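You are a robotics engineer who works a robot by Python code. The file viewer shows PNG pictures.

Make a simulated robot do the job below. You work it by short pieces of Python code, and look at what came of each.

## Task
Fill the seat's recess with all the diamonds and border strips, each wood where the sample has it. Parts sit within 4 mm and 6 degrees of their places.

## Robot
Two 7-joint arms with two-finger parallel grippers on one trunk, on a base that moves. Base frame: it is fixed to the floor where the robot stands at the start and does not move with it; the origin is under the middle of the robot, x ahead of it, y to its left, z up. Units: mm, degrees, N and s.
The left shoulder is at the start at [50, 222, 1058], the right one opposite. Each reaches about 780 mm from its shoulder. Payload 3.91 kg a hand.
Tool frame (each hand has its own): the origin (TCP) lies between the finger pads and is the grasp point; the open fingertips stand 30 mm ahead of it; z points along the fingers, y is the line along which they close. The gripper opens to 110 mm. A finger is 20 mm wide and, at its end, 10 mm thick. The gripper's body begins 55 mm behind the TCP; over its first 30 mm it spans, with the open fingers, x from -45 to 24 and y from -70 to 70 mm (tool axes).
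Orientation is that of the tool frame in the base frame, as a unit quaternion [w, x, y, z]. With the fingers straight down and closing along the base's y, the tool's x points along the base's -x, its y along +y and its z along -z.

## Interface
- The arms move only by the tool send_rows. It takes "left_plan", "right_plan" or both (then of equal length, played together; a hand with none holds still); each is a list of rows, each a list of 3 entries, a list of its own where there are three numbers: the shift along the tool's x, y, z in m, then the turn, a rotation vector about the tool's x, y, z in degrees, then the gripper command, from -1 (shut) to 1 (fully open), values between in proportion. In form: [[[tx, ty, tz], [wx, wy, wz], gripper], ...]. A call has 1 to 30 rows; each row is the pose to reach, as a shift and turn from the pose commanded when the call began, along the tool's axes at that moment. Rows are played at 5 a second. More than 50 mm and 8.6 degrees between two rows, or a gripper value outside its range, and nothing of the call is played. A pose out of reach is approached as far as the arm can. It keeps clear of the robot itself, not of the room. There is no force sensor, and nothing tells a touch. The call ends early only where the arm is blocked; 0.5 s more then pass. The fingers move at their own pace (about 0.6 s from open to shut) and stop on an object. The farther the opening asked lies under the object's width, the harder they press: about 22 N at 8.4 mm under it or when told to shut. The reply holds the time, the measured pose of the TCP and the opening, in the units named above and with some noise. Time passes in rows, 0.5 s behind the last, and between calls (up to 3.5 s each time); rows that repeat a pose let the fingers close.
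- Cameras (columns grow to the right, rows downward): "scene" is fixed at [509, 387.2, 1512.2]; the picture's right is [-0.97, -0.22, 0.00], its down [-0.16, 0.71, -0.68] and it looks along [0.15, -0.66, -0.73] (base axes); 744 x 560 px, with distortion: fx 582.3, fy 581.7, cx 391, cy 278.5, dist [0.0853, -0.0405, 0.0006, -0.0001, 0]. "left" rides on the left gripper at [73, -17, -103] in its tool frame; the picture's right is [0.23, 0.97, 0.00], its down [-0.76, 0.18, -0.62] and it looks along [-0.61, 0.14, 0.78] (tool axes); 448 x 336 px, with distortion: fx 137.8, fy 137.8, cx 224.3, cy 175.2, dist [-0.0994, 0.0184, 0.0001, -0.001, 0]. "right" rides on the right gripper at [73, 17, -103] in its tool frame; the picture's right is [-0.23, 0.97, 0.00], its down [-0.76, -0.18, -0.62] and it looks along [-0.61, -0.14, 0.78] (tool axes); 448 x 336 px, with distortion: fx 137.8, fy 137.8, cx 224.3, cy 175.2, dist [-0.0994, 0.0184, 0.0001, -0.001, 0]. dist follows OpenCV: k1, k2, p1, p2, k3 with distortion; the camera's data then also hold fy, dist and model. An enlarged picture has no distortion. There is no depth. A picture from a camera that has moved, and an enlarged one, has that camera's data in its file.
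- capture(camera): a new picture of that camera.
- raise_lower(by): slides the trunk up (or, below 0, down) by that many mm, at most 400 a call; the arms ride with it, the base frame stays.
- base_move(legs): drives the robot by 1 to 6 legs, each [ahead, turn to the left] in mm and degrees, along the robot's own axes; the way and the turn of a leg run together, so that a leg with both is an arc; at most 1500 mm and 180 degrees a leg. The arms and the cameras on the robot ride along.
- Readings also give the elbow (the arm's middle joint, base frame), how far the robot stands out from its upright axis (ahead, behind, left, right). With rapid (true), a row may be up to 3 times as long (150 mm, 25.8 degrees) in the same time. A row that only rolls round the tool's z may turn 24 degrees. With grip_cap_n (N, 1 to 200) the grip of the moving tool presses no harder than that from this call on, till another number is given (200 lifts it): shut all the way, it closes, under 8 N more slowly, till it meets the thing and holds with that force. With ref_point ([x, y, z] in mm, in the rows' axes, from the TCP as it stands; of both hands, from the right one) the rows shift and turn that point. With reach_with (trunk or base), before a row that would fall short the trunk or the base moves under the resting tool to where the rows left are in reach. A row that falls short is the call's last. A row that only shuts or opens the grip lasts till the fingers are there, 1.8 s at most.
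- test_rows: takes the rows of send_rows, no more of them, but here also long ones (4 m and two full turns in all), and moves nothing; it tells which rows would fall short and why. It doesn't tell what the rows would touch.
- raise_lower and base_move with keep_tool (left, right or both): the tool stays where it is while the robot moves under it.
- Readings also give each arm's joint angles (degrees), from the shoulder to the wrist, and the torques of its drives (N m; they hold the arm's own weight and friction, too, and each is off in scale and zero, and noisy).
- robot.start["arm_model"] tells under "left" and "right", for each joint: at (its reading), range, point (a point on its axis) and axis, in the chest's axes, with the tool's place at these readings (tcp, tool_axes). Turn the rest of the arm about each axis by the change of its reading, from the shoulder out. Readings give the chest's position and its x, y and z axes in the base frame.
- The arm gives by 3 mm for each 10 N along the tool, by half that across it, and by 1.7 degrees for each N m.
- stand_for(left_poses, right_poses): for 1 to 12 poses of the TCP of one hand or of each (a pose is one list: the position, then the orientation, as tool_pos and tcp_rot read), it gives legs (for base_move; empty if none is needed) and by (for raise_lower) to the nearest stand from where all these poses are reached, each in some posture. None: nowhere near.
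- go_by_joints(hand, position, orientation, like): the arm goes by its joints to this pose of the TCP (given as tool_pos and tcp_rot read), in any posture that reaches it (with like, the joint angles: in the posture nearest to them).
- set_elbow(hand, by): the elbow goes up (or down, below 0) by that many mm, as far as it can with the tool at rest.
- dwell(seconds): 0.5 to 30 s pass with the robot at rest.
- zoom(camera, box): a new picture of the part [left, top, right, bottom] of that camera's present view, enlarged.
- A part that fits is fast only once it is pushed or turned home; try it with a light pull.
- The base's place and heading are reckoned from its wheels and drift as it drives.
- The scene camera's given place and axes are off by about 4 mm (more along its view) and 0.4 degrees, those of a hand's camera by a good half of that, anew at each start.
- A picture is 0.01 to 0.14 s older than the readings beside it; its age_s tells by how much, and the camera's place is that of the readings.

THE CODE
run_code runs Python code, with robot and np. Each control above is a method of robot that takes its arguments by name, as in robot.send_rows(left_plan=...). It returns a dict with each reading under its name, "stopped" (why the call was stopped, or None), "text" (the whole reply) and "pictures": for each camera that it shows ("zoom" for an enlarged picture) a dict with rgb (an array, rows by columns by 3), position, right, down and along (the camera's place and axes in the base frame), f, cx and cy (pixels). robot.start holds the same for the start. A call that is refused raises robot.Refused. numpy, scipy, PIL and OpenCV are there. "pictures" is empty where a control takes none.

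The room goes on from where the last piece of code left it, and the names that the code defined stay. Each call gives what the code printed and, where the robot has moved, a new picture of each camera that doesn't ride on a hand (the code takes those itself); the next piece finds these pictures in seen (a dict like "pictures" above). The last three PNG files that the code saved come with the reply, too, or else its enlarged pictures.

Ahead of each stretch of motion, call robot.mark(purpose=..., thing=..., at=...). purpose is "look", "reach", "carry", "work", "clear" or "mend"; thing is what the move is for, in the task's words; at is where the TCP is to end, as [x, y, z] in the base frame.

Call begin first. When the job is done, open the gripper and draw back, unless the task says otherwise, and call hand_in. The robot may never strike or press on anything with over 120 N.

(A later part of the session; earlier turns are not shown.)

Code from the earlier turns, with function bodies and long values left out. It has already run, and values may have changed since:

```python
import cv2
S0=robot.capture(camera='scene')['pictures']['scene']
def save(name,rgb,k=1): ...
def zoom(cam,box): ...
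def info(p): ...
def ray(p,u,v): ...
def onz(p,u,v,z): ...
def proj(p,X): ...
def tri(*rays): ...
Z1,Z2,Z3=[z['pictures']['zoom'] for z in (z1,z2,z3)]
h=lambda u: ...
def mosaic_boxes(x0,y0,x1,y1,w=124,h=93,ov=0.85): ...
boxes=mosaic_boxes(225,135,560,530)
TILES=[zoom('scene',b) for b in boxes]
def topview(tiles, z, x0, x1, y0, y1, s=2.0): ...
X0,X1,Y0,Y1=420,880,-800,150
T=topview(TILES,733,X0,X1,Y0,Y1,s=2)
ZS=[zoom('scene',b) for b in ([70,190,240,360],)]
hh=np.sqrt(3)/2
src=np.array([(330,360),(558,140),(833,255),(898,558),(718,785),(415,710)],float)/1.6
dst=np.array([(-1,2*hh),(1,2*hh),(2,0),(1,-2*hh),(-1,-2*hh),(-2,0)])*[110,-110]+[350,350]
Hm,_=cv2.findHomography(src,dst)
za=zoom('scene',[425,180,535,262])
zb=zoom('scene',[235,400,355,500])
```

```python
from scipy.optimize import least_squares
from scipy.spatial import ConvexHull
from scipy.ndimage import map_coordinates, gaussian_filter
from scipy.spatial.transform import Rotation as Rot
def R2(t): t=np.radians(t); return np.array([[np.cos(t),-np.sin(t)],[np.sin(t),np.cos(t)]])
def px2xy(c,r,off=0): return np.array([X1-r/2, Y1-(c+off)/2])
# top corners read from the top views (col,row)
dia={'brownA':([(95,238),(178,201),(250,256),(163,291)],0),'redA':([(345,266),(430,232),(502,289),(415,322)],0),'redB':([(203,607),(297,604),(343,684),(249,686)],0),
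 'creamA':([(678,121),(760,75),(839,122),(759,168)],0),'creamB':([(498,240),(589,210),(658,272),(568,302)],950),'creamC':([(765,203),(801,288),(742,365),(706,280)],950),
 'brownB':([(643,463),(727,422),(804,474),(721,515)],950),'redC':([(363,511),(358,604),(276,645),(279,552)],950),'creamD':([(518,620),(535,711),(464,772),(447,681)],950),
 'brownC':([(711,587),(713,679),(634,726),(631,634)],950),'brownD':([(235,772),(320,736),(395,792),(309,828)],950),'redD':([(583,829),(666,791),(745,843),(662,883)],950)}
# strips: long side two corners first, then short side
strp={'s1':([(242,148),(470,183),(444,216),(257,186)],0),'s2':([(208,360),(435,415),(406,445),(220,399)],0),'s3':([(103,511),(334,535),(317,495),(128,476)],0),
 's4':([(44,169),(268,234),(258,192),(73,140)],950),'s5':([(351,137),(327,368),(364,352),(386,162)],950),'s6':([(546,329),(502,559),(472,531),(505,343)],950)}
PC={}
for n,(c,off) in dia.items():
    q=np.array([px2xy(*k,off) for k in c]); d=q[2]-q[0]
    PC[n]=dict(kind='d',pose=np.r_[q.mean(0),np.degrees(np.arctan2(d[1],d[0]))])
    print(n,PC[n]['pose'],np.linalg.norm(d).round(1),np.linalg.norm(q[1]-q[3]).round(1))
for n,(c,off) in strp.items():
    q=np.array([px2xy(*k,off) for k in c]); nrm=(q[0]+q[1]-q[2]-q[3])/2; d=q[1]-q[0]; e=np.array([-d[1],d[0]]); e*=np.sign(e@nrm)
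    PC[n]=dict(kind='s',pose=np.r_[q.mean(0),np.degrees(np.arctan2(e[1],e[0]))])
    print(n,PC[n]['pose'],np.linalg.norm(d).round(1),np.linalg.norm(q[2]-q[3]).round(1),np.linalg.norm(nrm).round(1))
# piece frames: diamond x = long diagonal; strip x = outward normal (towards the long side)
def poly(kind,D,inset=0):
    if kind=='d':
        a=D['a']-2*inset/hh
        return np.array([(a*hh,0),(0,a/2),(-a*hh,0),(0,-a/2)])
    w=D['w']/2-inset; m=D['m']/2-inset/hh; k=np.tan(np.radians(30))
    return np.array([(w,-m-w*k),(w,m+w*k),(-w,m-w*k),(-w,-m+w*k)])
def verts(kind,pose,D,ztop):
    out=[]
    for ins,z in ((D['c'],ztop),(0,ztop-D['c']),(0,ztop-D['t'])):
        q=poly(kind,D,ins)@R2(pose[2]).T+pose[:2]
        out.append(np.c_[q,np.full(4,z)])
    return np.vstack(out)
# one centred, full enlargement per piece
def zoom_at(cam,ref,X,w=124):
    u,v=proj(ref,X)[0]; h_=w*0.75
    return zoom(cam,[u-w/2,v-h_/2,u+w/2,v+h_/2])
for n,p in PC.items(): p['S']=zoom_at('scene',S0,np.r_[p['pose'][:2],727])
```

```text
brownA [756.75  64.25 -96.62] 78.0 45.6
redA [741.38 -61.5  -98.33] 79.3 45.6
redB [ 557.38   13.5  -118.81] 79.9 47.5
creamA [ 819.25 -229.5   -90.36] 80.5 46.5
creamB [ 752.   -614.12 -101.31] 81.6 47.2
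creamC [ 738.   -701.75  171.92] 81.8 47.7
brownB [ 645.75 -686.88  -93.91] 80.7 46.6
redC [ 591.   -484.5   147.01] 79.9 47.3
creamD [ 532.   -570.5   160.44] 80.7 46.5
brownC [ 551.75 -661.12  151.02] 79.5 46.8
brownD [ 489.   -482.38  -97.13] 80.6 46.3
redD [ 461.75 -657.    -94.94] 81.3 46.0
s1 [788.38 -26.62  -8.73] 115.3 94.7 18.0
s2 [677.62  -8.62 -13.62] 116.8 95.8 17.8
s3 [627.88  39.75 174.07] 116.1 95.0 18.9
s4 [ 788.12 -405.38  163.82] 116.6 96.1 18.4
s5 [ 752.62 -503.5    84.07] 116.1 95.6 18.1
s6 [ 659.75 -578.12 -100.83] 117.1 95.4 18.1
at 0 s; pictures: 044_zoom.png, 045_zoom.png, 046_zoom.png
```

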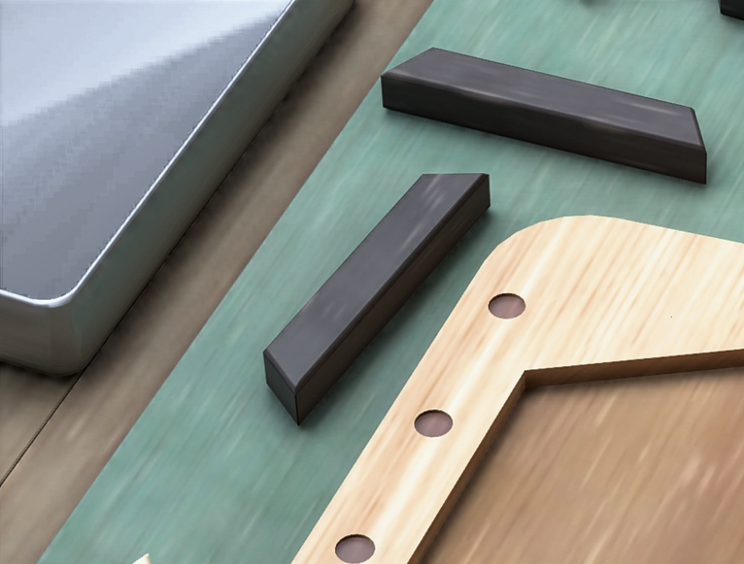

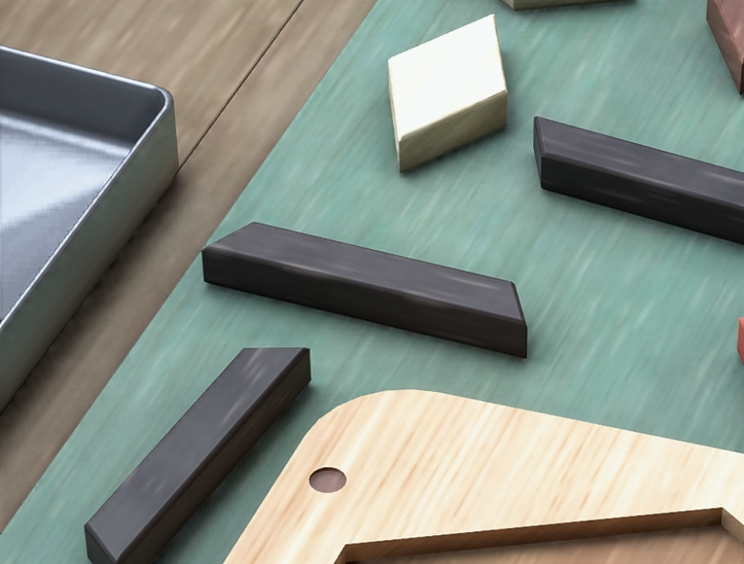

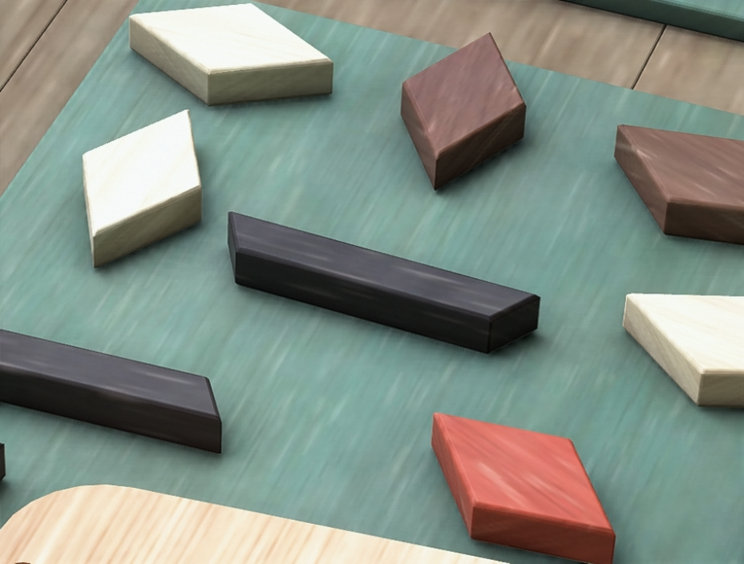

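```python
def prep(p,sig=0.8):
    if '_g' not in p:
        g=np.sqrt(np.asarray(p['rgb'],float)/255)*255
        p['_g']=gaussian_filter(g,(sig,sig,0))
    return p['_g']
def info(p): return {k:v for k,v in p.items() if k!='rgb' and k[0]!='_'}
def edge_pts(p,a,b,R=6,step=4,trim=0.1,minmag=3,avg=2):
    g=prep(p); H,W=g.shape[:2]
    L=np.linalg.norm(b-a)
    if L<6: return np.zeros((0,2))
    t=(b-a)/L; n=np.array([-t[1],t[0]])
    ss=np.arange(L*trim,L*(1-trim),step); ks=np.arange(-R-1,R+1.01,0.5); js=np.arange(-avg,avg+1)
    out=[]
    for s in ss:
        c=a+t*s
        if not(R+3<c[0]<W-R-4 and R+3<c[1]<H-R-4): continue
        P=c[None,None]+ks[:,None,None]*n+js[None,:,None]*t
        v=np.stack([map_coordinates(g[...,ch],[P[...,1],P[...,0]],order=1).mean(1) for ch in range(3)],1)
        m=np.linalg.norm(v[2:]-v[:-2],axis=1); kk=ks[1:-1]
        i=int(np.argmax(m[1:-1]))+1
        if m[i]<minmag or m[i]<m[i-1] or m[i]<m[i+1]: continue
        den=m[i-1]-2*m[i]+m[i+1]; dd=0.5*(m[i-1]-m[i+1])/den if den<0 else 0
        out.append(c+n*(kk[i]+dd*0.5))
    return np.array(out).reshape(-1,2)
def hull_edges(p,V):
    uv=proj(p,V); hv=ConvexHull(uv).vertices
    return [(hv[i],hv[(i+1)%len(hv)]) for i in range(len(hv))]
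def line_res(uv,i,j,pts):
    t=uv[j]-uv[i]; t=t/np.linalg.norm(t); return (pts-uv[i])@np.array([-t[1],t[0]])
def draw(p,Vs,edges=None,k=1.5,pts=None):
    im=cv2.resize(np.ascontiguousarray(p['rgb']).astype(np.uint8),None,fx=k,fy=k,interpolation=cv2.INTER_CUBIC)
    for V in Vs:
        uv=(proj(p,V)+0.5)*k-0.5
        for i,j in (edges or hull_edges(p,V)):
            cv2.line(im,tuple(int(x) for x in np.round(uv[i]*16)),tuple(int(x) for x in np.round(uv[j]*16)),(255,255,0),1,cv2.LINE_AA,4)
    if pts is not None:
        for q in pts: cv2.circle(im,tuple(int(x) for x in np.round(((q+0.5)*k-0.5))),1,(255,0,255),-1)
    return im
D=dict(a=47.0,w=18.5,m=106.0,t=15.0,c=1.2)
ZT=733.
names=list(PC)
for it,R in enumerate((8,5,3,3)):
    obs=[]
    for n in names:
        p=PC[n]; V=verts(p['kind'],p['pose'],D,ZT); uv=proj(p['S'],V)
        obs.append([(i,j,edge_pts(p['S'],uv[i],uv[j],R)) for i,j in hull_edges(p['S'],V)])
    def res(x):
        Dd=dict(zip('awmtc',x[:5])); r=[]
        for k,n in enumerate(names):
            p=PC[n]; uv=proj(p['S'],verts(p['kind'],x[5+3*k:8+3*k],Dd,ZT))
            r+=[line_res(uv,i,j,q) for i,j,q in obs[k]]
        return np.concatenate(r)
    x0=np.r_[[D[k] for k in 'awmtc'],np.concatenate([PC[n]['pose'] for n in names])]
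    s=least_squares(res,x0,loss='soft_l1',f_scale=0.5)
    D=dict(zip('awmtc',s.x[:5]))
    for k,n in enumerate(names): PC[n]['pose']=s.x[5+3*k:8+3*k].copy()
    print({k:round(v,2) for k,v in D.items()},np.median(np.abs(s.fun)),np.std(s.fun))
for n in names: print(n,PC[n]['pose'])
ims=[draw(PC[n]['S'],[verts(PC[n]['kind'],PC[n]['pose'],D,ZT)],k=1)[110:450,170:570] for n in names]
save('a.png',np.vstack([np.hstack(ims[i:i+3]) for i in (0,3,6)]));save('b.png',np.vstack([np.hstack(ims[i:i+3]) for i in (9,12,15)]))
```

```text
{'a': np.float64(47.66), 'w': np.float64(19.43), 'm': np.float64(107.76), 't': np.float64(18.69), 'c': np.float64(4.0)} 0.264688409235026 1.2948076407563602
{'a': np.float64(47.63), 'w': np.float64(19.41), 'm': np.float64(107.71), 't': np.float64(18.2), 'c': np.float64(3.49)} 0.2864372596346164 1.167854770202301
{'a': np.float64(47.72), 'w': np.float64(19.46), 'm': np.float64(107.75), 't': np.float64(18.14), 'c': np.float64(3.56)} 0.24128091788592745 0.7425046748043793
{'a': np.float64(47.71), 'w': np.float64(19.45), 'm': np.float64(107.75), 't': np.float64(18.14), 'c': np.float64(3.55)} 0.23973646077576333 0.6934517114657642
brownA [757.99  62.83 -96.6 ]
redA [742.81 -62.8  -98.4 ]
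redB [ 557.83   12.21 -118.92]
creamA [ 820.78 -231.64  -90.95]
creamB [ 753.3  -618.57 -100.92]
creamC [ 739.22 -706.96  172.15]
brownB [ 646.67 -691.64  -94.32]
redC [ 591.5  -487.46  146.  ]
creamD [ 531.81 -574.66  161.07]
brownC [ 551.64 -664.4   150.42]
brownD [ 488.86 -485.4   -96.85]
redD [ 461.16 -661.65  -93.57]
s1 [789.69 -27.59  -8.77]
s2 [678.29  -9.81 -13.55]
s3 [628.73  38.74 173.8 ]
s4 [ 789.68 -408.09  164.01]
s5 [ 753.13 -506.63   83.41]
s6 [ 660.67 -581.43 -100.77]
at 0 s; pictures: a.png, b.png
```

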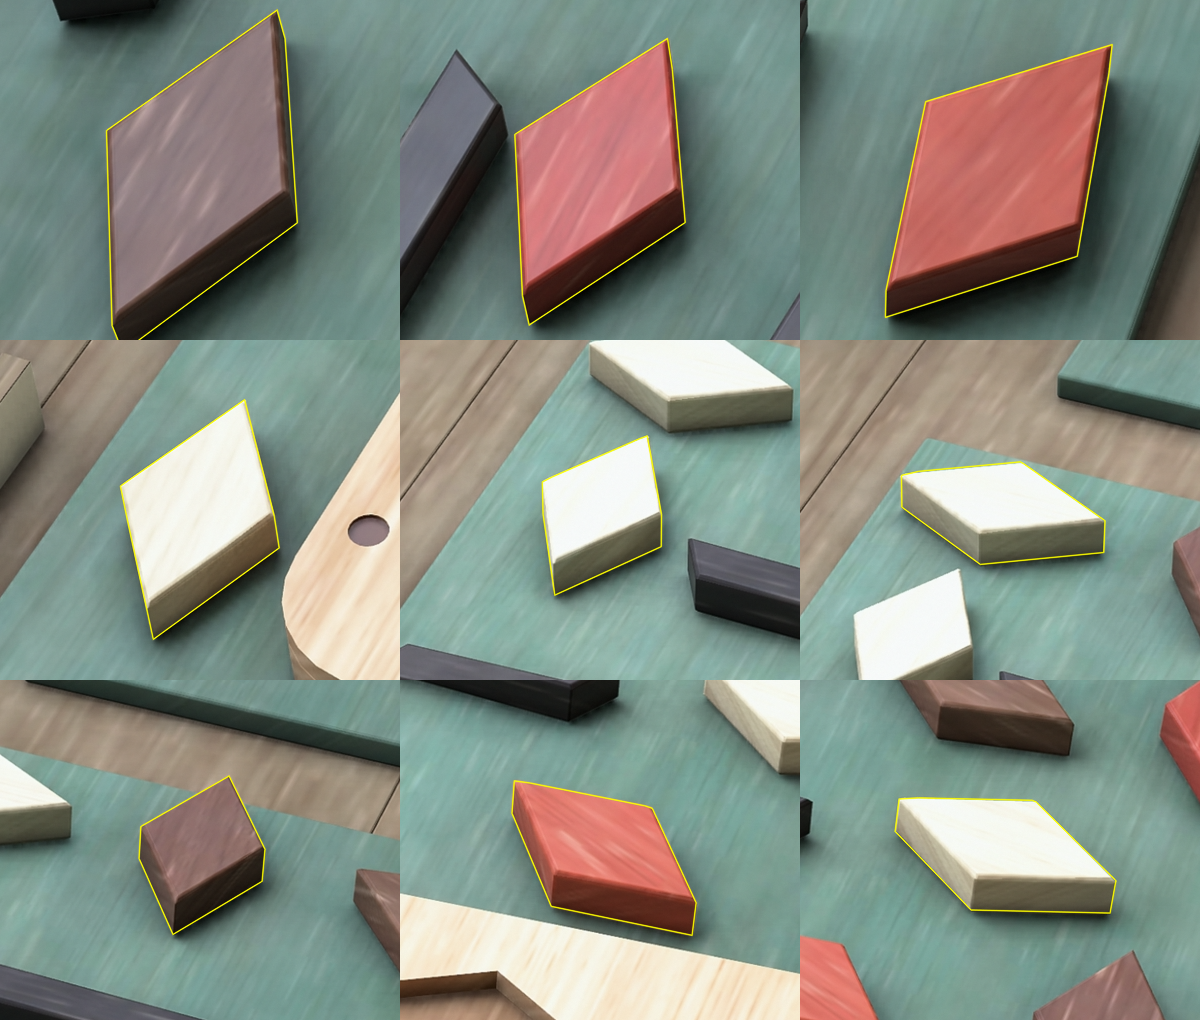

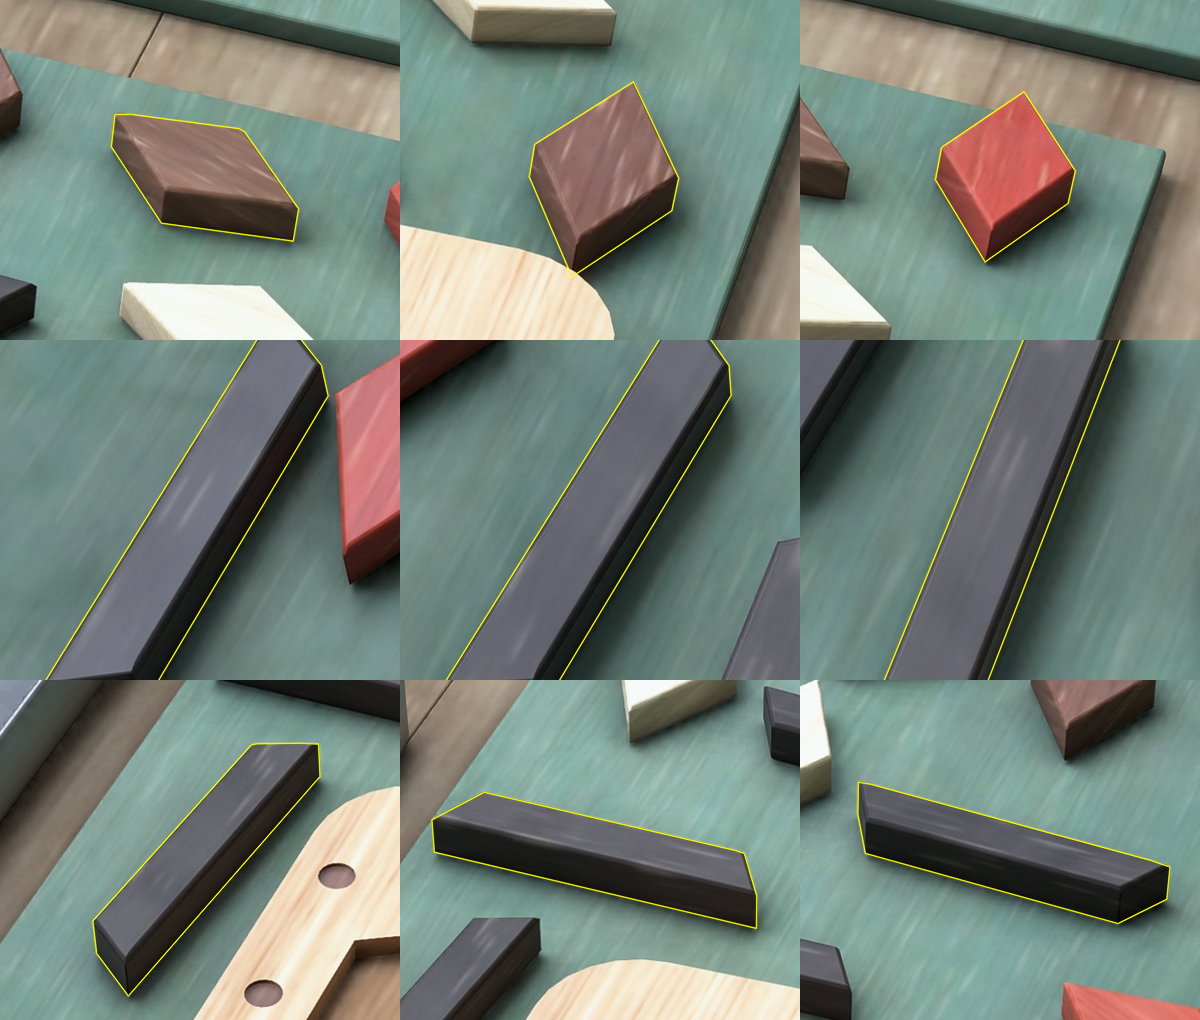

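```python
def hexv(pose,Rr,z):
    an=np.radians(pose[2]+30+60*np.arange(6))
    return np.c_[pose[0]+Rr*np.cos(an),pose[1]+Rr*np.sin(an),np.full(6,z)]
SEAT=np.array([634.,-294.,-8.6]); ZS_=740.
HT=[zoom_at('scene',S0,(hexv(SEAT,121,ZS_)[i]+hexv(SEAT,121,ZS_)[(i+1)%6])/2) for i in range(6)]
c0=np.array([onz(Z2,511,433,ZS_),onz(Z2,389,329,ZS_),onz(Z2,218,347,ZS_),onz(Z2,142,470,ZS_),onz(Z3,465,19,ZS_)]);print(c0)
SEAT[:2]=(c0[1,:2]+c0[4,:2])/2; RR=np.linalg.norm(c0[1]-c0[4])/2
for R in (8,4,3):
    V=hexv(SEAT,RR,ZS_); obs=[]
    for i in range(6):
        uv=proj(HT[i],V); obs.append(edge_pts(HT[i],uv[i],uv[(i+1)%6],R))
    def res(x):
        V=hexv(x[:3],x[3],ZS_); return np.concatenate([line_res(proj(HT[i],V),i,(i+1)%6,obs[i]) for i in range(6)])
    s=least_squares(res,np.r_[SEAT,RR],loss='soft_l1',f_scale=0.5); SEAT=s.x[:3];RR=s.x[3]
    print(s.x,np.std(s.fun),[round(np.mean(line_res(proj(HT[i],hexv(SEAT,RR,ZS_)),i,(i+1)%6,obs[i])),2) for i in range(6)])
za=zoom('right',[170,0,400,170]); zb=zoom('left',[100,0,330,170])
save('a.png',za['rgb'],2.5);save('b.png',zb['rgb'],2.5)
def quat(yaw):
    # fingers down; yaw 0: tool y along base +y
    q=(Rot.from_euler('z',yaw,degrees=True)*Rot.from_quat([0,1,0,0])).as_quat(); return [q[3],q[0],q[1],q[2]]
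def P7(x,y,z,yaw): return [float(x),float(y),float(z)]+[float(k) for k in quat(yaw)]
r=robot.stand_for(right_poses=[P7(739,-707,755,0),P7(820,-231,755,0),P7(461,-661,755,0),P7(634,-294,780,0)]); print(r)
r=robot.stand_for(left_poses=[P7(758,63,755,0),P7(820,-231,755,0),P7(558,12,755,0),P7(700,-380,780,0)]); print(r)
r=robot.stand_for(left_poses=[P7(758,63,755,0),P7(820,-231,755,0),P7(558,12,755,0),P7(700,-380,780,0)],right_poses=[P7(739,-707,755,0),P7(461,-661,755,0),P7(700,-230,780,0)]); print(r)
```

```text
[[ 520.27 -329.71  740.  ]
 [ 614.43 -407.04  740.  ]
 [ 724.53 -363.62  740.  ]
 [ 743.8  -245.69  740.  ]
 [ 651.15 -169.93  740.  ]]
[ 632.2  -288.38   -9.02  120.31] 0.29110213037994465 [np.float64(-0.35), np.float64(0.36), np.float64(-0.1), np.float64(-0.25), np.float64(0.33), np.float64(0.04)]
[ 632.2  -288.38   -9.01  120.3 ] 0.28647455691374285 [np.float64(-0.35), np.float64(0.35), np.float64(-0.09), np.float64(-0.25), np.float64(0.32), np.float64(0.05)]
[ 632.2  -288.38   -9.01  120.3 ] 0.28637019728260893 [np.float64(-0.35), np.float64(0.35), np.float64(-0.09), np.float64(-0.25), np.float64(0.32), np.float64(0.05)]
{'stopped': None, 'text': 'legs: [[0.0, -33.7], [270.4, 0.0], [0.0, 63.7]]\nby: -100.0', 'legs': [[0.0, -33.7], [270.4, 0.0], [0.0, 63.7]], 'by': -100.0, 'pictures': {}}
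{'stopped': None, 'text': 'legs: [[0.0, -56.3], [270.4, 0.0], [0.0, -3.7]]\nby: 0.0', 'legs': [[0.0, -56.3], [270.4, 0.0], [0.0, -3.7]], 'by': 0.0, 'pictures': {}}
{'stopped': None, 'text': 'legs: None\nby: None', 'legs': None, 'by': None, 'pictures': {}}
at 0 s; pictures: scene, a.png, b.png
```

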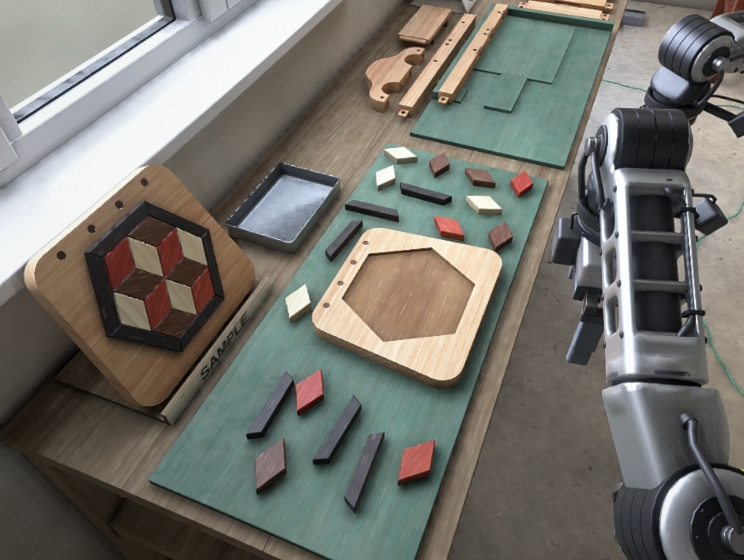

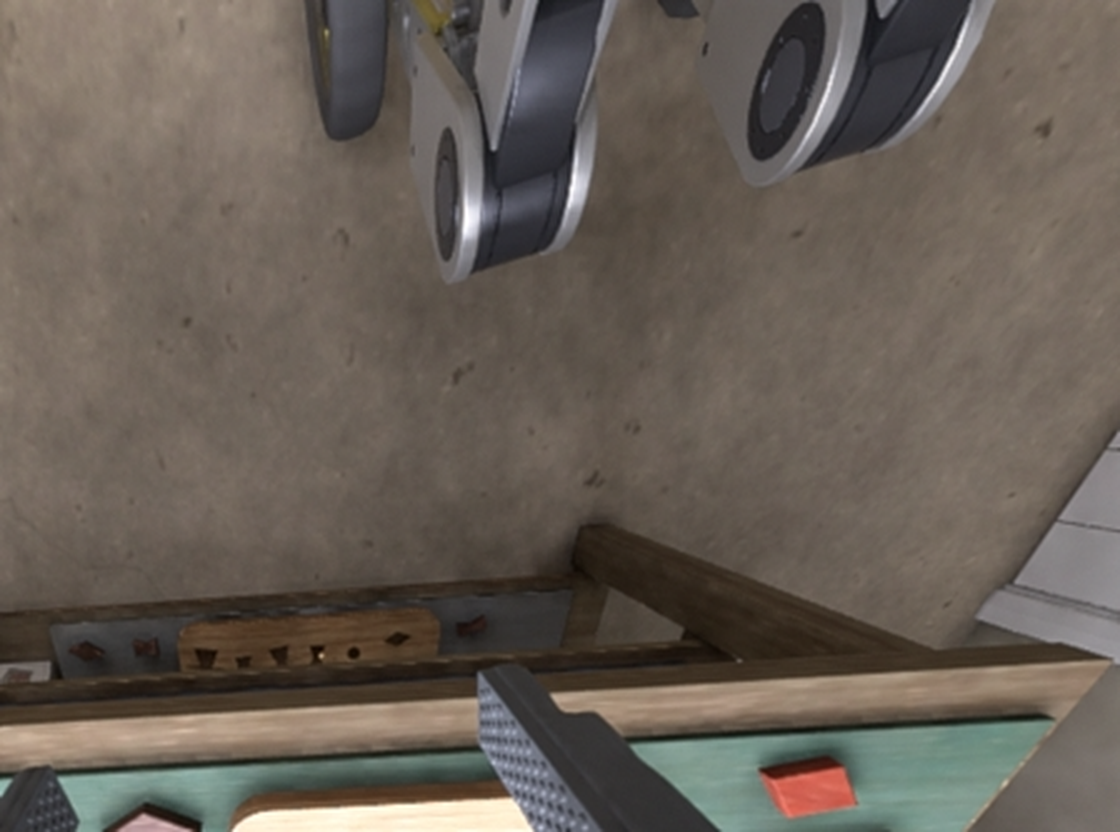

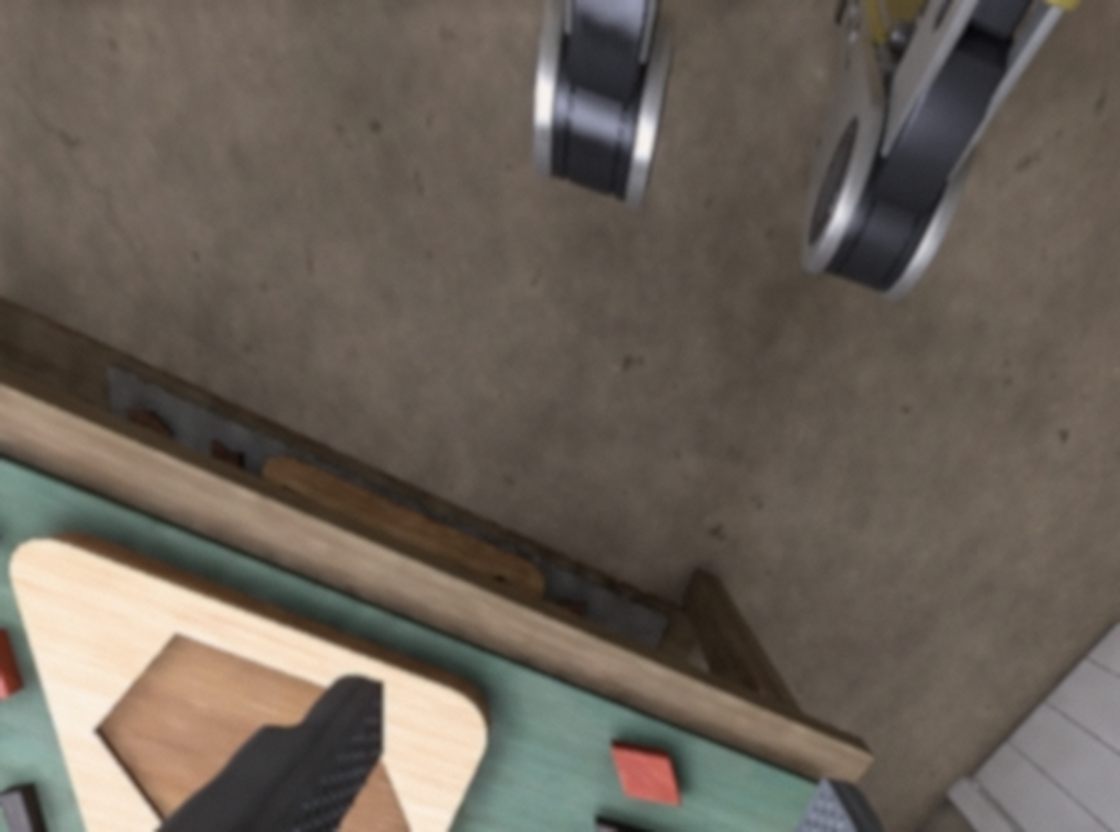

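```python
k=lambda u:(u+0.5)/2.5-0.5
for n,a,b in [('kneeR',(500,265),(590,190)),('kneeR inner disc',(455,281),(545,175)),('kneeL',(820,165),(860,280)),('kneeL disc',(762,184),(815,270)),('legfoot',(585,528),(700,570)),('shelf',(573,573),(683,607)),('tablecorner',(1110,660),(873,755)),('tray corner',(50,625),(107,367))]:
    print(n,tri(ray(za,k(a[0]),k(a[1])),ray(zb,k(b[0]),k(b[1]))))
print(onz(S0,456,560,710),onz(S0,624,0,710), onz(S0,0,440,710))
zc=zoom('right',[200,0,320,60]);save('a.png',zc['rgb'],2.5)
```

```text
kneeR (array([ 200.54, -115.83,  400.86]), [0.51, 0.51])
kneeR inner disc (array([ 201.87, -154.1 ,  405.44]), [0.66, 0.66])
kneeL (array([197.25, 139.01, 384.03]), [2.85, 2.85])
kneeL disc (array([199.27,  95.83, 384.29]), [1.29, 1.29])
legfoot (array([535.55, 157.97, -12.35]), [0.11, 0.11])
shelf (array([607.1 , 149.73, -22.33]), [0.51, 0.51])
tablecorner (array([512.48, 208.99, 694.09]), [1.09, 1.09])
tray corner (array([ 458.23, -750.77,   84.57]), [1.64, 1.64])
[484.47 122.87 710.  ] [  218.39 -1706.32   710.  ] [1159.04  102.7   710.  ]
at 0 s; pictures: a.png
```

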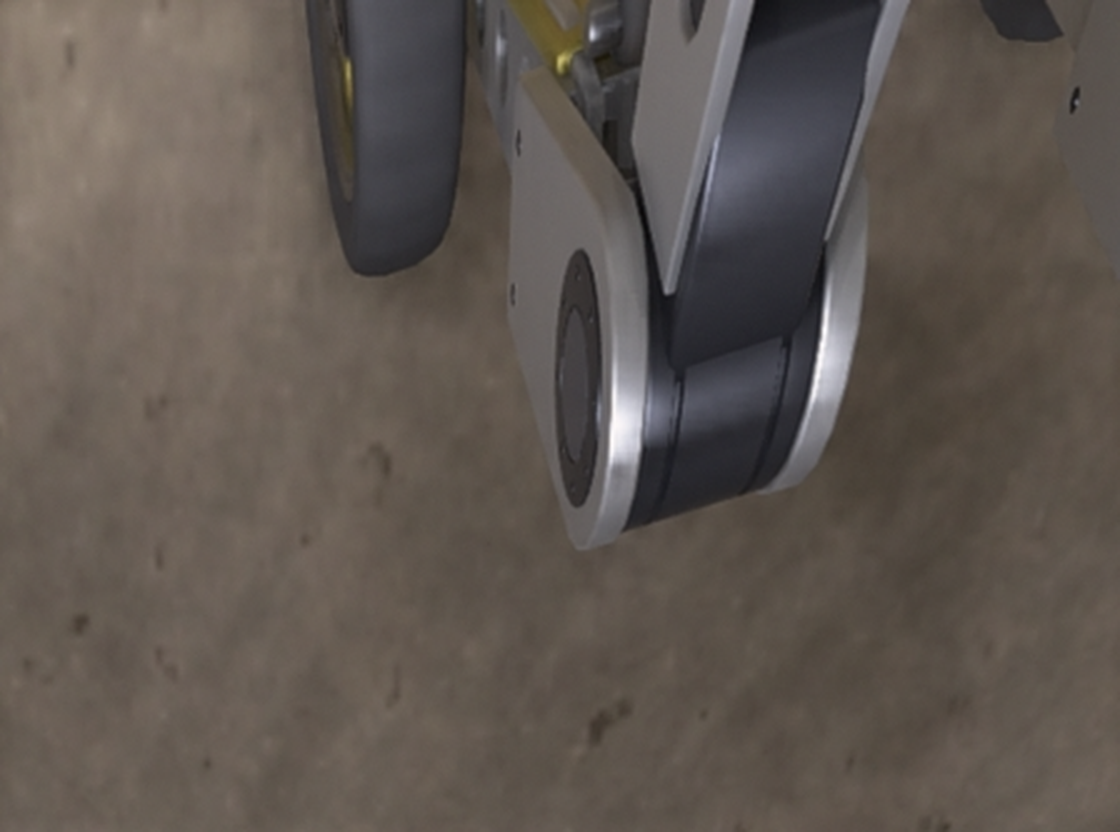

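```python
def zoom_px(cam,u,v,w=75):
    h_=w*0.75; return zoom(cam,[u-w/2,v-h_/2,u+w/2,v+h_/2])
FL1=zoom_px('left',160,155);FL2=zoom_px('left',283,178);FR1=zoom_px('right',165,176);FR2=zoom_px('right',287,153)
save('a.png',np.hstack([FL1['rgb'],FL2['rgb']]),1.75);save('b.png',np.hstack([FR1['rgb'],FR2['rgb']]),1.75)
for z in (FL1,FL2,FR1,FR2): print(info(z),z['rgb'].shape)
r=robot.capture(camera='left'); print(r['text'])
```

```text
{'position': array([ 327.7,  -75.9, 1139.5]), 'right': array([-0.23,  0.97, -0.  ]), 'down': array([0.76, 0.18, 0.62]), 'along': array([ 0.61,  0.14, -0.78]), 'f': 756.1, 'cx': 595.4, 'cy': 284.9, 'age_s': 0.02} (333, 448, 3)
{'position': array([ 327.7,  -75.9, 1139.5]), 'right': array([-0.23,  0.97, -0.  ]), 'down': array([0.76, 0.18, 0.62]), 'along': array([ 0.61,  0.14, -0.78]), 'f': 766.2, 'cx': -118.1, 'cy': 149.7, 'age_s': 0.02} (333, 448, 3)
{'position': array([ 236. , -329.5, 1091.9]), 'right': array([ 0.23,  0.97, -0.  ]), 'down': array([ 0.76, -0.18,  0.62]), 'along': array([ 0.61, -0.14, -0.78]), 'f': 770.9, 'cx': 569.9, 'cy': 161.7, 'age_s': 0.035} (333, 448, 3)
{'position': array([ 236. , -329.5, 1091.9]), 'right': array([ 0.23,  0.97, -0.  ]), 'down': array([ 0.76, -0.18,  0.62]), 'along': array([ 0.61, -0.14, -0.78]), 'f': 751.6, 'cx': -138.3, 'cy': 296.1, 'age_s': 0.035} (333, 448, 3)
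taken
at 0 s; pictures: a.png, b.png
```

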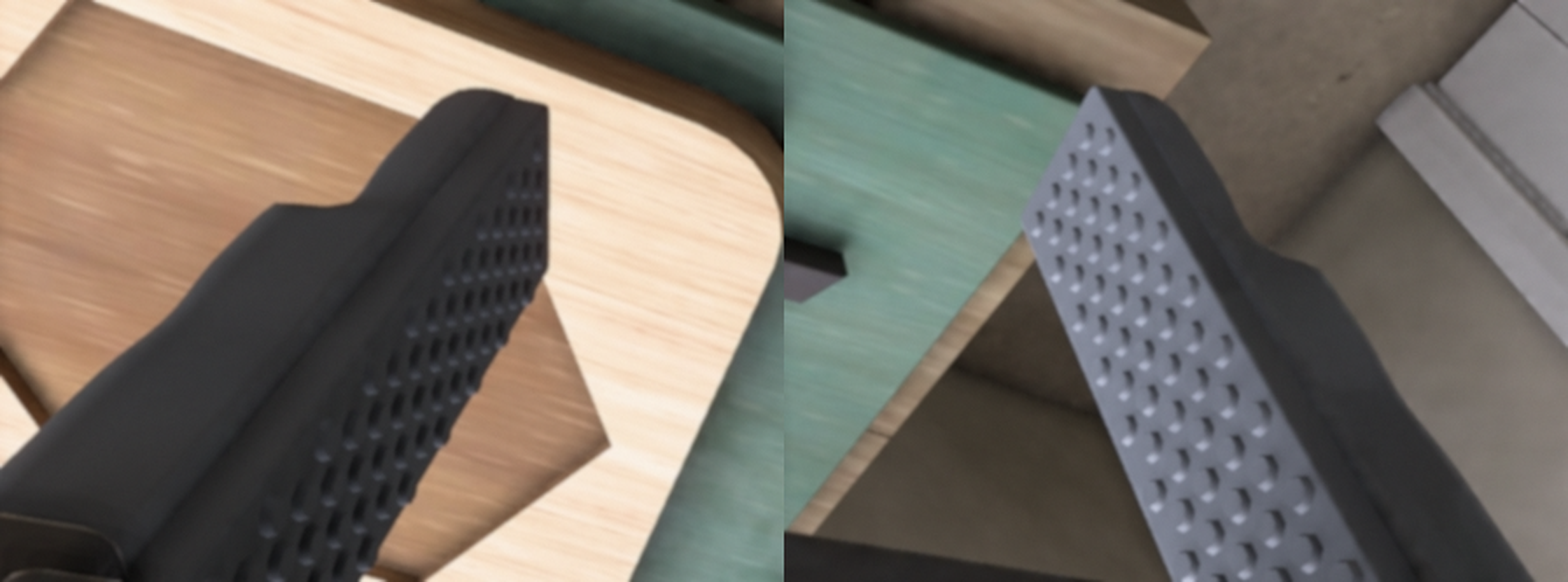

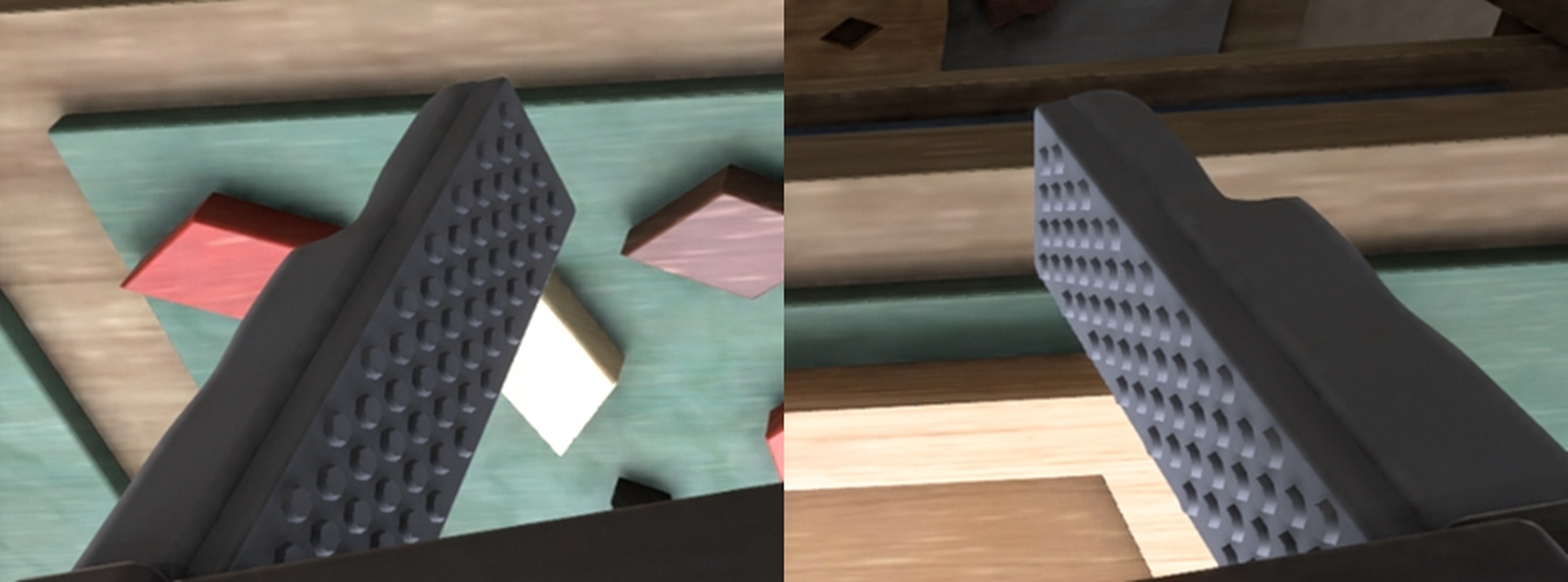

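```python
def mount(side):
    s=-1 if side=='left' else 1
    pos=np.array([73.,17.*s,-103.]); hd=-pos[:2]/np.linalg.norm(pos[:2])
    al=np.r_[hd*0.6239,0.7815]; al/=np.linalg.norm(al); rt=np.array([hd[1],-hd[0],0]); dn=np.cross(al,rt)
    return pos,np.stack([rt,dn,al],1)
def intool(p,side):
    pos,M=mount(side); q={k:v for k,v in p.items()}; q.update(position=pos,right=M[:,0],down=M[:,1],along=M[:,2]); return q
k=lambda u:(u+0.5)/1.75-0.5
FING={'left':[(FL1,548,104,10,-55),(FL1,548,271,-10,-55),(FL2,1097-784,85,10,55),(FL2,1020-784,221,-10,55)],
      'right':[(FR1,504,76,10,-55),(FR1,576,210,-10,-55),(FR2,1035-784,108,10,55),(FR2,1036-784,272,-10,55)]}
for side in FING:
    print(side,mount(side)[1].T)
    for p,u,v,x,y in FING[side]: print(side,x,y,onz(intool(p,side),k(u),k(v),30))
AM=robot.start['arm_model']
def fk(side,q):
    m=AM[side]; Rm=np.eye(3); t=np.zeros(3); pts=[]
    for i in range(7):
        ax=np.array(m['axis'][i]); pt=np.array(m['point'][i]); pts.append(Rm@pt+t)
        Ri=Rot.from_rotvec(ax/np.linalg.norm(ax)*np.radians(q[i]-m['at'][i])).as_matrix()
        t=t+Rm@(pt-Ri@pt); Rm=Rm@Ri
    return Rm@np.array(m['tcp'])+t, Rm@np.array(m['tool_axes']).T, pts
def Ryaw(yaw): return (Rot.from_euler('z',yaw,degrees=True)*Rot.from_quat([0,1,0,0])).as_matrix()
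def ik(side,pos,Rt,q0):
    lo,hi=np.array(AM[side]['range']).T
    def f(q):
        p,Rm,_=fk(side,q); return np.r_[p-pos,Rot.from_matrix(Rm@Rt.T).as_rotvec()*300,(q-q0)*0.002]
    s=least_squares(f,np.clip(q0,lo+1,hi-1),bounds=(lo,hi)); return s.x,np.linalg.norm(s.fun[:6])
TH=-8.9
def tab(xy): return R2(-TH)@(np.array(xy[:2])-SEAT[:2])
for vb,zc in ((-405,1058),(-405,980)):
  print('stand',vb,zc)
  for n in ['brownA','redB','creamA','s1','creamC','redD','s4','brownD']+['seatL','seatR']:
    if n=='seatL': t=np.array([52,-90]);side='left'
    elif n=='seatR': t=np.array([52,90]);side='right'
    else: t=tab(PC[n]['pose']); side='left' if t[1]>0 else 'right'
    q0=np.array([30,60,10,80,-60,70,-60.]) if side=='right' else np.array([30,60,-10,80,60,-70,60.])
    q,e=ik(side,np.array([t[0]-vb,t[1],755-zc]),Ryaw(0),q0)
    print(n,side,t,q.round(0),round(e,1),fk(side,q)[2][3].round(0))
```

```text
left [[ 0.23  0.97  0.  ]
 [-0.76  0.18 -0.62]
 [-0.61  0.14  0.78]]
left 10 -55 [  9.07 -54.83  30.  ]
left -10 -55 [-10.97 -54.83  30.  ]
left 10 55 [ 8.48 59.24 30.  ]
left -10 55 [-11.6   58.96  30.  ]
right [[-0.23  0.97  0.  ]
 [-0.76 -0.18 -0.62]
 [-0.61 -0.14  0.78]]
right 10 -55 [ 11.21 -54.35  30.  ]
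right -10 -55 [ -7.8  -54.16  30.  ]
right 10 55 [11.01 54.96 30.  ]
right -10 55 [-8.43 55.08 30.  ]
stand -405 1058
brownA left [ 69.95 366.44] [ 41.  49. -36.  84.  59. -98.  18.] 0.0 [ 197.  438. -143.]
redB left [-119.97  285.46] [ 12.  70. -32. 133.  63. -91.  51.] 0.0 [  90.  498. -106.]
creamA left [177.54  85.23] [ 64.   1. -48.  42.  42. -94.  29.] 0.0 [ 324.  213. -118.]
s1 left [115.25 282.01] [  50.   35.  -43.   76.   53. -100.   24.] 0.0 [ 252.  382. -151.]
creamC right [ 170.49 -396.98] [  79.   41.  -93.   47.  -90.   76. -172.] 12.8 [ 284. -401.  -46.]
redD right [-111.23 -395.24] [  -1.   95.  -26.  122. -101.   64. -147.] 0.0 [  68. -519.   18.]
s4 right [174.11 -93.91] [  69.    7.  -66.   45. -120.   89. -146.] 0.0 [ 330. -240. -100.]
brownD right [-111.13 -216.83] [  28.   56.  -48.  133. -122.  100. -118.] 0.0 [ 145. -462. -150.]
seatL left [ 52 -90] [  55.  -12.  -58.   61.   41. -101.   58.] 0.0 [ 293.  144. -154.]
seatR right [52 90] [  65.   -8.  -75.   61. -120.   93. -115.] 0.0 [ 318. -163. -117.]
stand -405 980
brownA left [ 69.95 366.44] [  49.   51.  -34.   88.   63. -109.   20.] 0.0 [ 210.  445. -118.]
redB left [-119.97  285.46] [  21.   73.  -25.  138.   78. -101.   54.] 0.0 [102. 504. -83.]
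creamA left [177.54  85.23] [  70.    3.  -48.   48.   47. -104.   32.] 0.0 [335. 223. -89.]
s1 left [115.25 282.01] [  57.   36.  -41.   80.   58. -110.   26.] 0.0 [ 266.  388. -122.]
creamC right [ 170.49 -396.98] [  87.   43.  -91.   50.  -90.   85. -172.] 7.2 [ 282. -409.  -14.]
redD right [-111.23 -395.24] [  15.  104.  -31.  126.  -88.   69. -150.] 0.0 [  50. -513.   66.]
s4 right [174.11 -93.91] [  75.    9.  -64.   51. -116.   98. -143.] 0.0 [ 339. -251.  -67.]
brownD right [-111.13 -216.83] [  38.   56.  -42.  138. -107.  111. -112.] 0.0 [ 173. -460. -131.]
seatL left [ 52 -90] [  63.  -12.  -56.   65.   47. -110.   61.] 0.0 [ 312.  144. -120.]
seatR right [52 90] [  73.   -7.  -72.   66. -114.  101. -112.] 0.0 [ 332. -166.  -80.]
at 0 s; pictures: none, as the robot has not moved
```

```python
def leg_end(legs,st=(0,0,0)):
    x,y,h_=st
    for L,t in legs:
        c=L*np.sinc(t/360); x+=c*np.cos(np.radians(h_+t/2)); y+=c*np.sin(np.radians(h_+t/2)); h_+=t
    return np.array([x,y,h_])
goal=SEAT[:2]+R2(TH)@np.array([-468,-15])
s=least_squares(lambda x: leg_end([[0,x[0]],[x[1],0],[110,TH-x[0]]])[:2]-goal,[-55,200])
legs=[[0.,float(s.x[0])],[float(s.x[1]),0.],[110.,float(TH-s.x[0])]]; print(legs,goal)
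e=np.r_[goal+R2(TH)@np.array([400.,-59.]),1036.]
robot.mark(purpose='reach',thing='diamonds and border strips at the seat',at=[float(v) for v in e])
r=robot.base_move(legs=legs); print(r['text'])
```

```text
[[0.0, -63.89262305359157], [187.085285920937, 0.0], [110.0, 54.99262305359157]] [ 167.51 -230.79]
time_s: 6.8
left_tool_pos: [539.3, -367.5, 1037.3]
left_tcp_rot: [0.0, 0.097, 0.995, 0.0]
left_finger_gap: 109.9
left_joint angles: [97.2, -1.6, -65.5, 78.3, 92.5, -115.2, 82.1]
left_joint torques: [11.94, 1.13, 5.25, -0.74, 0.25, -0.19, 0.07]
left_elbow: [531.3, -109.0, 1102.6]
right_tool_pos: [394.1, -633.8, 989.4]
right_tcp_rot: [0.0, 0.097, 0.995, 0.001]
right_finger_gap: 110.0
right_joint angles: [0.3, 106.6, 16.9, 123.6, -66.7, 94.5, -143.0]
right_joint torques: [5.82, 8.51, 4.67, -2.54, 0.02, 0.03, 0.02]
right_elbow: [126.4, -741.6, 1148.6]
trunk travel left (down, up): [-300.0, 182.0]
robot x, y, heading: [158.6, -229.4, -11.3]
stands out: [444.0, 293.0, 293.0, 577.0]
chest position: [158.6, -232.9, 1057.6]
chest axes: [[0.981, -0.1941, 0.0003], [0.1941, 0.981, 0.0002], [-0.0003, -0.0001, 1.0]]
at 7 s; pictures: scene
```

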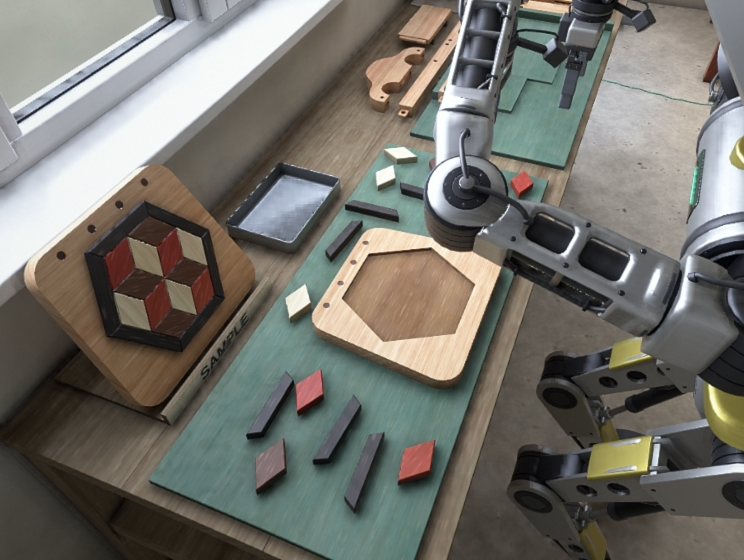

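```python
S1=seen['scene']
rb=np.array([158.6,-231,0]); hd=-11.3; ax=np.r_[R2(hd)@[1,0],0]; ay=np.r_[R2(hd)@[0,1],0]
def onlat(u,v,lat):
    o,d=ray(S1,u,v); t=(lat-(o-rb)@ay)/(d@ay); X=o+t*d; return np.array([(X-rb)@ax,X[2]])
for n,u,v,lat in [('kneeL',510,490,150),('thighL',600,440,100),('thighL',700,432,100),('thighL',744,425,100),('thighR',620,340,-150),('hip',703,400,60),('hip',700,375,0),('chest',692,190,0),('chest',700,130,0)]:
    print(n,onlat(u,v,lat))
z=zoom('scene',[480,200,744,560])
```

```text
kneeL [208.61 405.15]
thighL [ 99.31 605.56]
thighL [-12.55 722.31]
thighL [-50.24 772.29]
thighR [ 99.65 577.98]
hip [ -5.55 745.31]
hip [ -3.32 727.26]
chest [ 122.79 1052.9 ]
chest [ 143.06 1132.03]
at 7 s; pictures: 067_zoom.png
```

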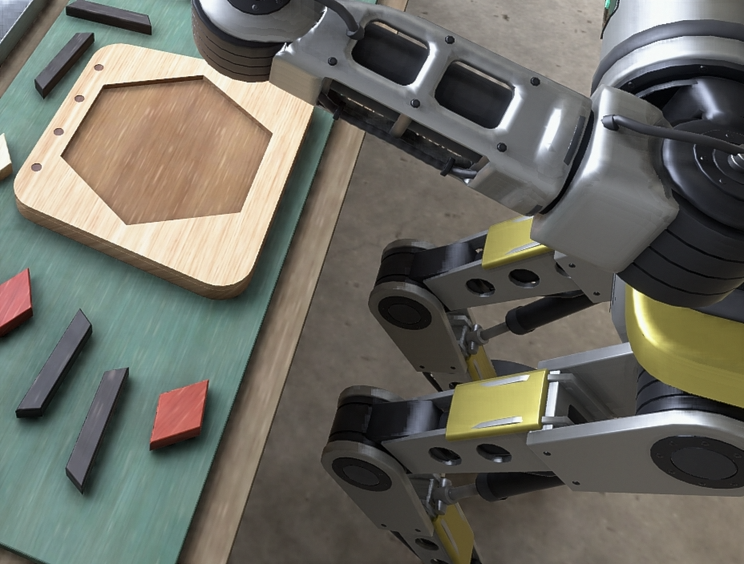

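```python
robot.mark(purpose='reach',thing='diamonds and border strips at the seat',at=[618.,-365.,1037.])
r=robot.base_move(legs=[[77.,2.4]]); print(r['text'])
L1=robot.capture(camera='left')['pictures']['left']; R1=robot.capture(camera='right')['pictures']['right']
print(info(L1),info(R1))
save('a.png',L1['rgb'],2.5);save('b.png',R1['rgb'],2.5)
LAST=r
```

```text
time_s: 10.6
left_tool_pos: [599.1, -365.1, 1037.3]
left_tcp_rot: [0.001, 0.081, 0.997, -0.001]
left_finger_gap: 109.9
left_joint angles: [97.2, -1.6, -65.5, 78.3, 92.5, -115.2, 82.1]
left_joint torques: [11.32, 1.03, 5.6, -1.0, 0.2, -0.04, 0.02]
left_elbow: [584.3, -104.8, 1103.9]
right_tool_pos: [463.6, -636.5, 989.3]
right_tcp_rot: [0.0, 0.081, 0.997, 0.001]
right_finger_gap: 110.0
right_joint angles: [0.2, 106.6, 17.0, 123.6, -66.7, 94.5, -143.0]
right_joint torques: [5.32, 8.96, 4.62, -2.69, 0.08, -0.01, 0.01]
right_elbow: [201.2, -754.0, 1147.7]
trunk travel left (down, up): [-300.0, 182.0]
robot x, y, heading: [215.2, -243.3, -9.1]
stands out: [444.0, 293.0, 293.0, 577.0]
chest position: [214.6, -242.7, 1058.8]
chest axes: [[0.9869, -0.1614, 0.0], [0.1614, 0.9869, 0.0], [0.0, 0.0, 1.0]]
stopped in leg 1: the robot was blocked (the scanner: something stands in the base's way); the commanded pose is now the measured one
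{'position': array([ 525.9, -369.4, 1140.4]), 'right': array([-0.07,  1.  , -0.  ]), 'down': array([0.78, 0.05, 0.62]), 'along': array([ 0.62,  0.04, -0.78]), 'f': 137.8, 'cx': 224.3, 'cy': 175.2, 'fy': 137.8, 'dist': array([-0.1 ,  0.02,  0.  , -0.  ,  0.  ]), 'model': 'radial', 'age_s': 0.029} {'position': array([ 394.3, -607.1, 1093.5]), 'right': array([ 0.38,  0.92, -0.  ]), 'down': array([ 0.72, -0.3 ,  0.62]), 'along': array([ 0.58, -0.24, -0.78]), 'f': 137.8, 'cx': 224.3, 'cy': 175.2, 'fy': 137.8, 'dist': array([-0.1 ,  0.02,  0.  , -0.  ,  0.  ]), 'model': 'radial', 'age_s': 0.045}
at 11 s; pictures: scene, a.png, b.png
```

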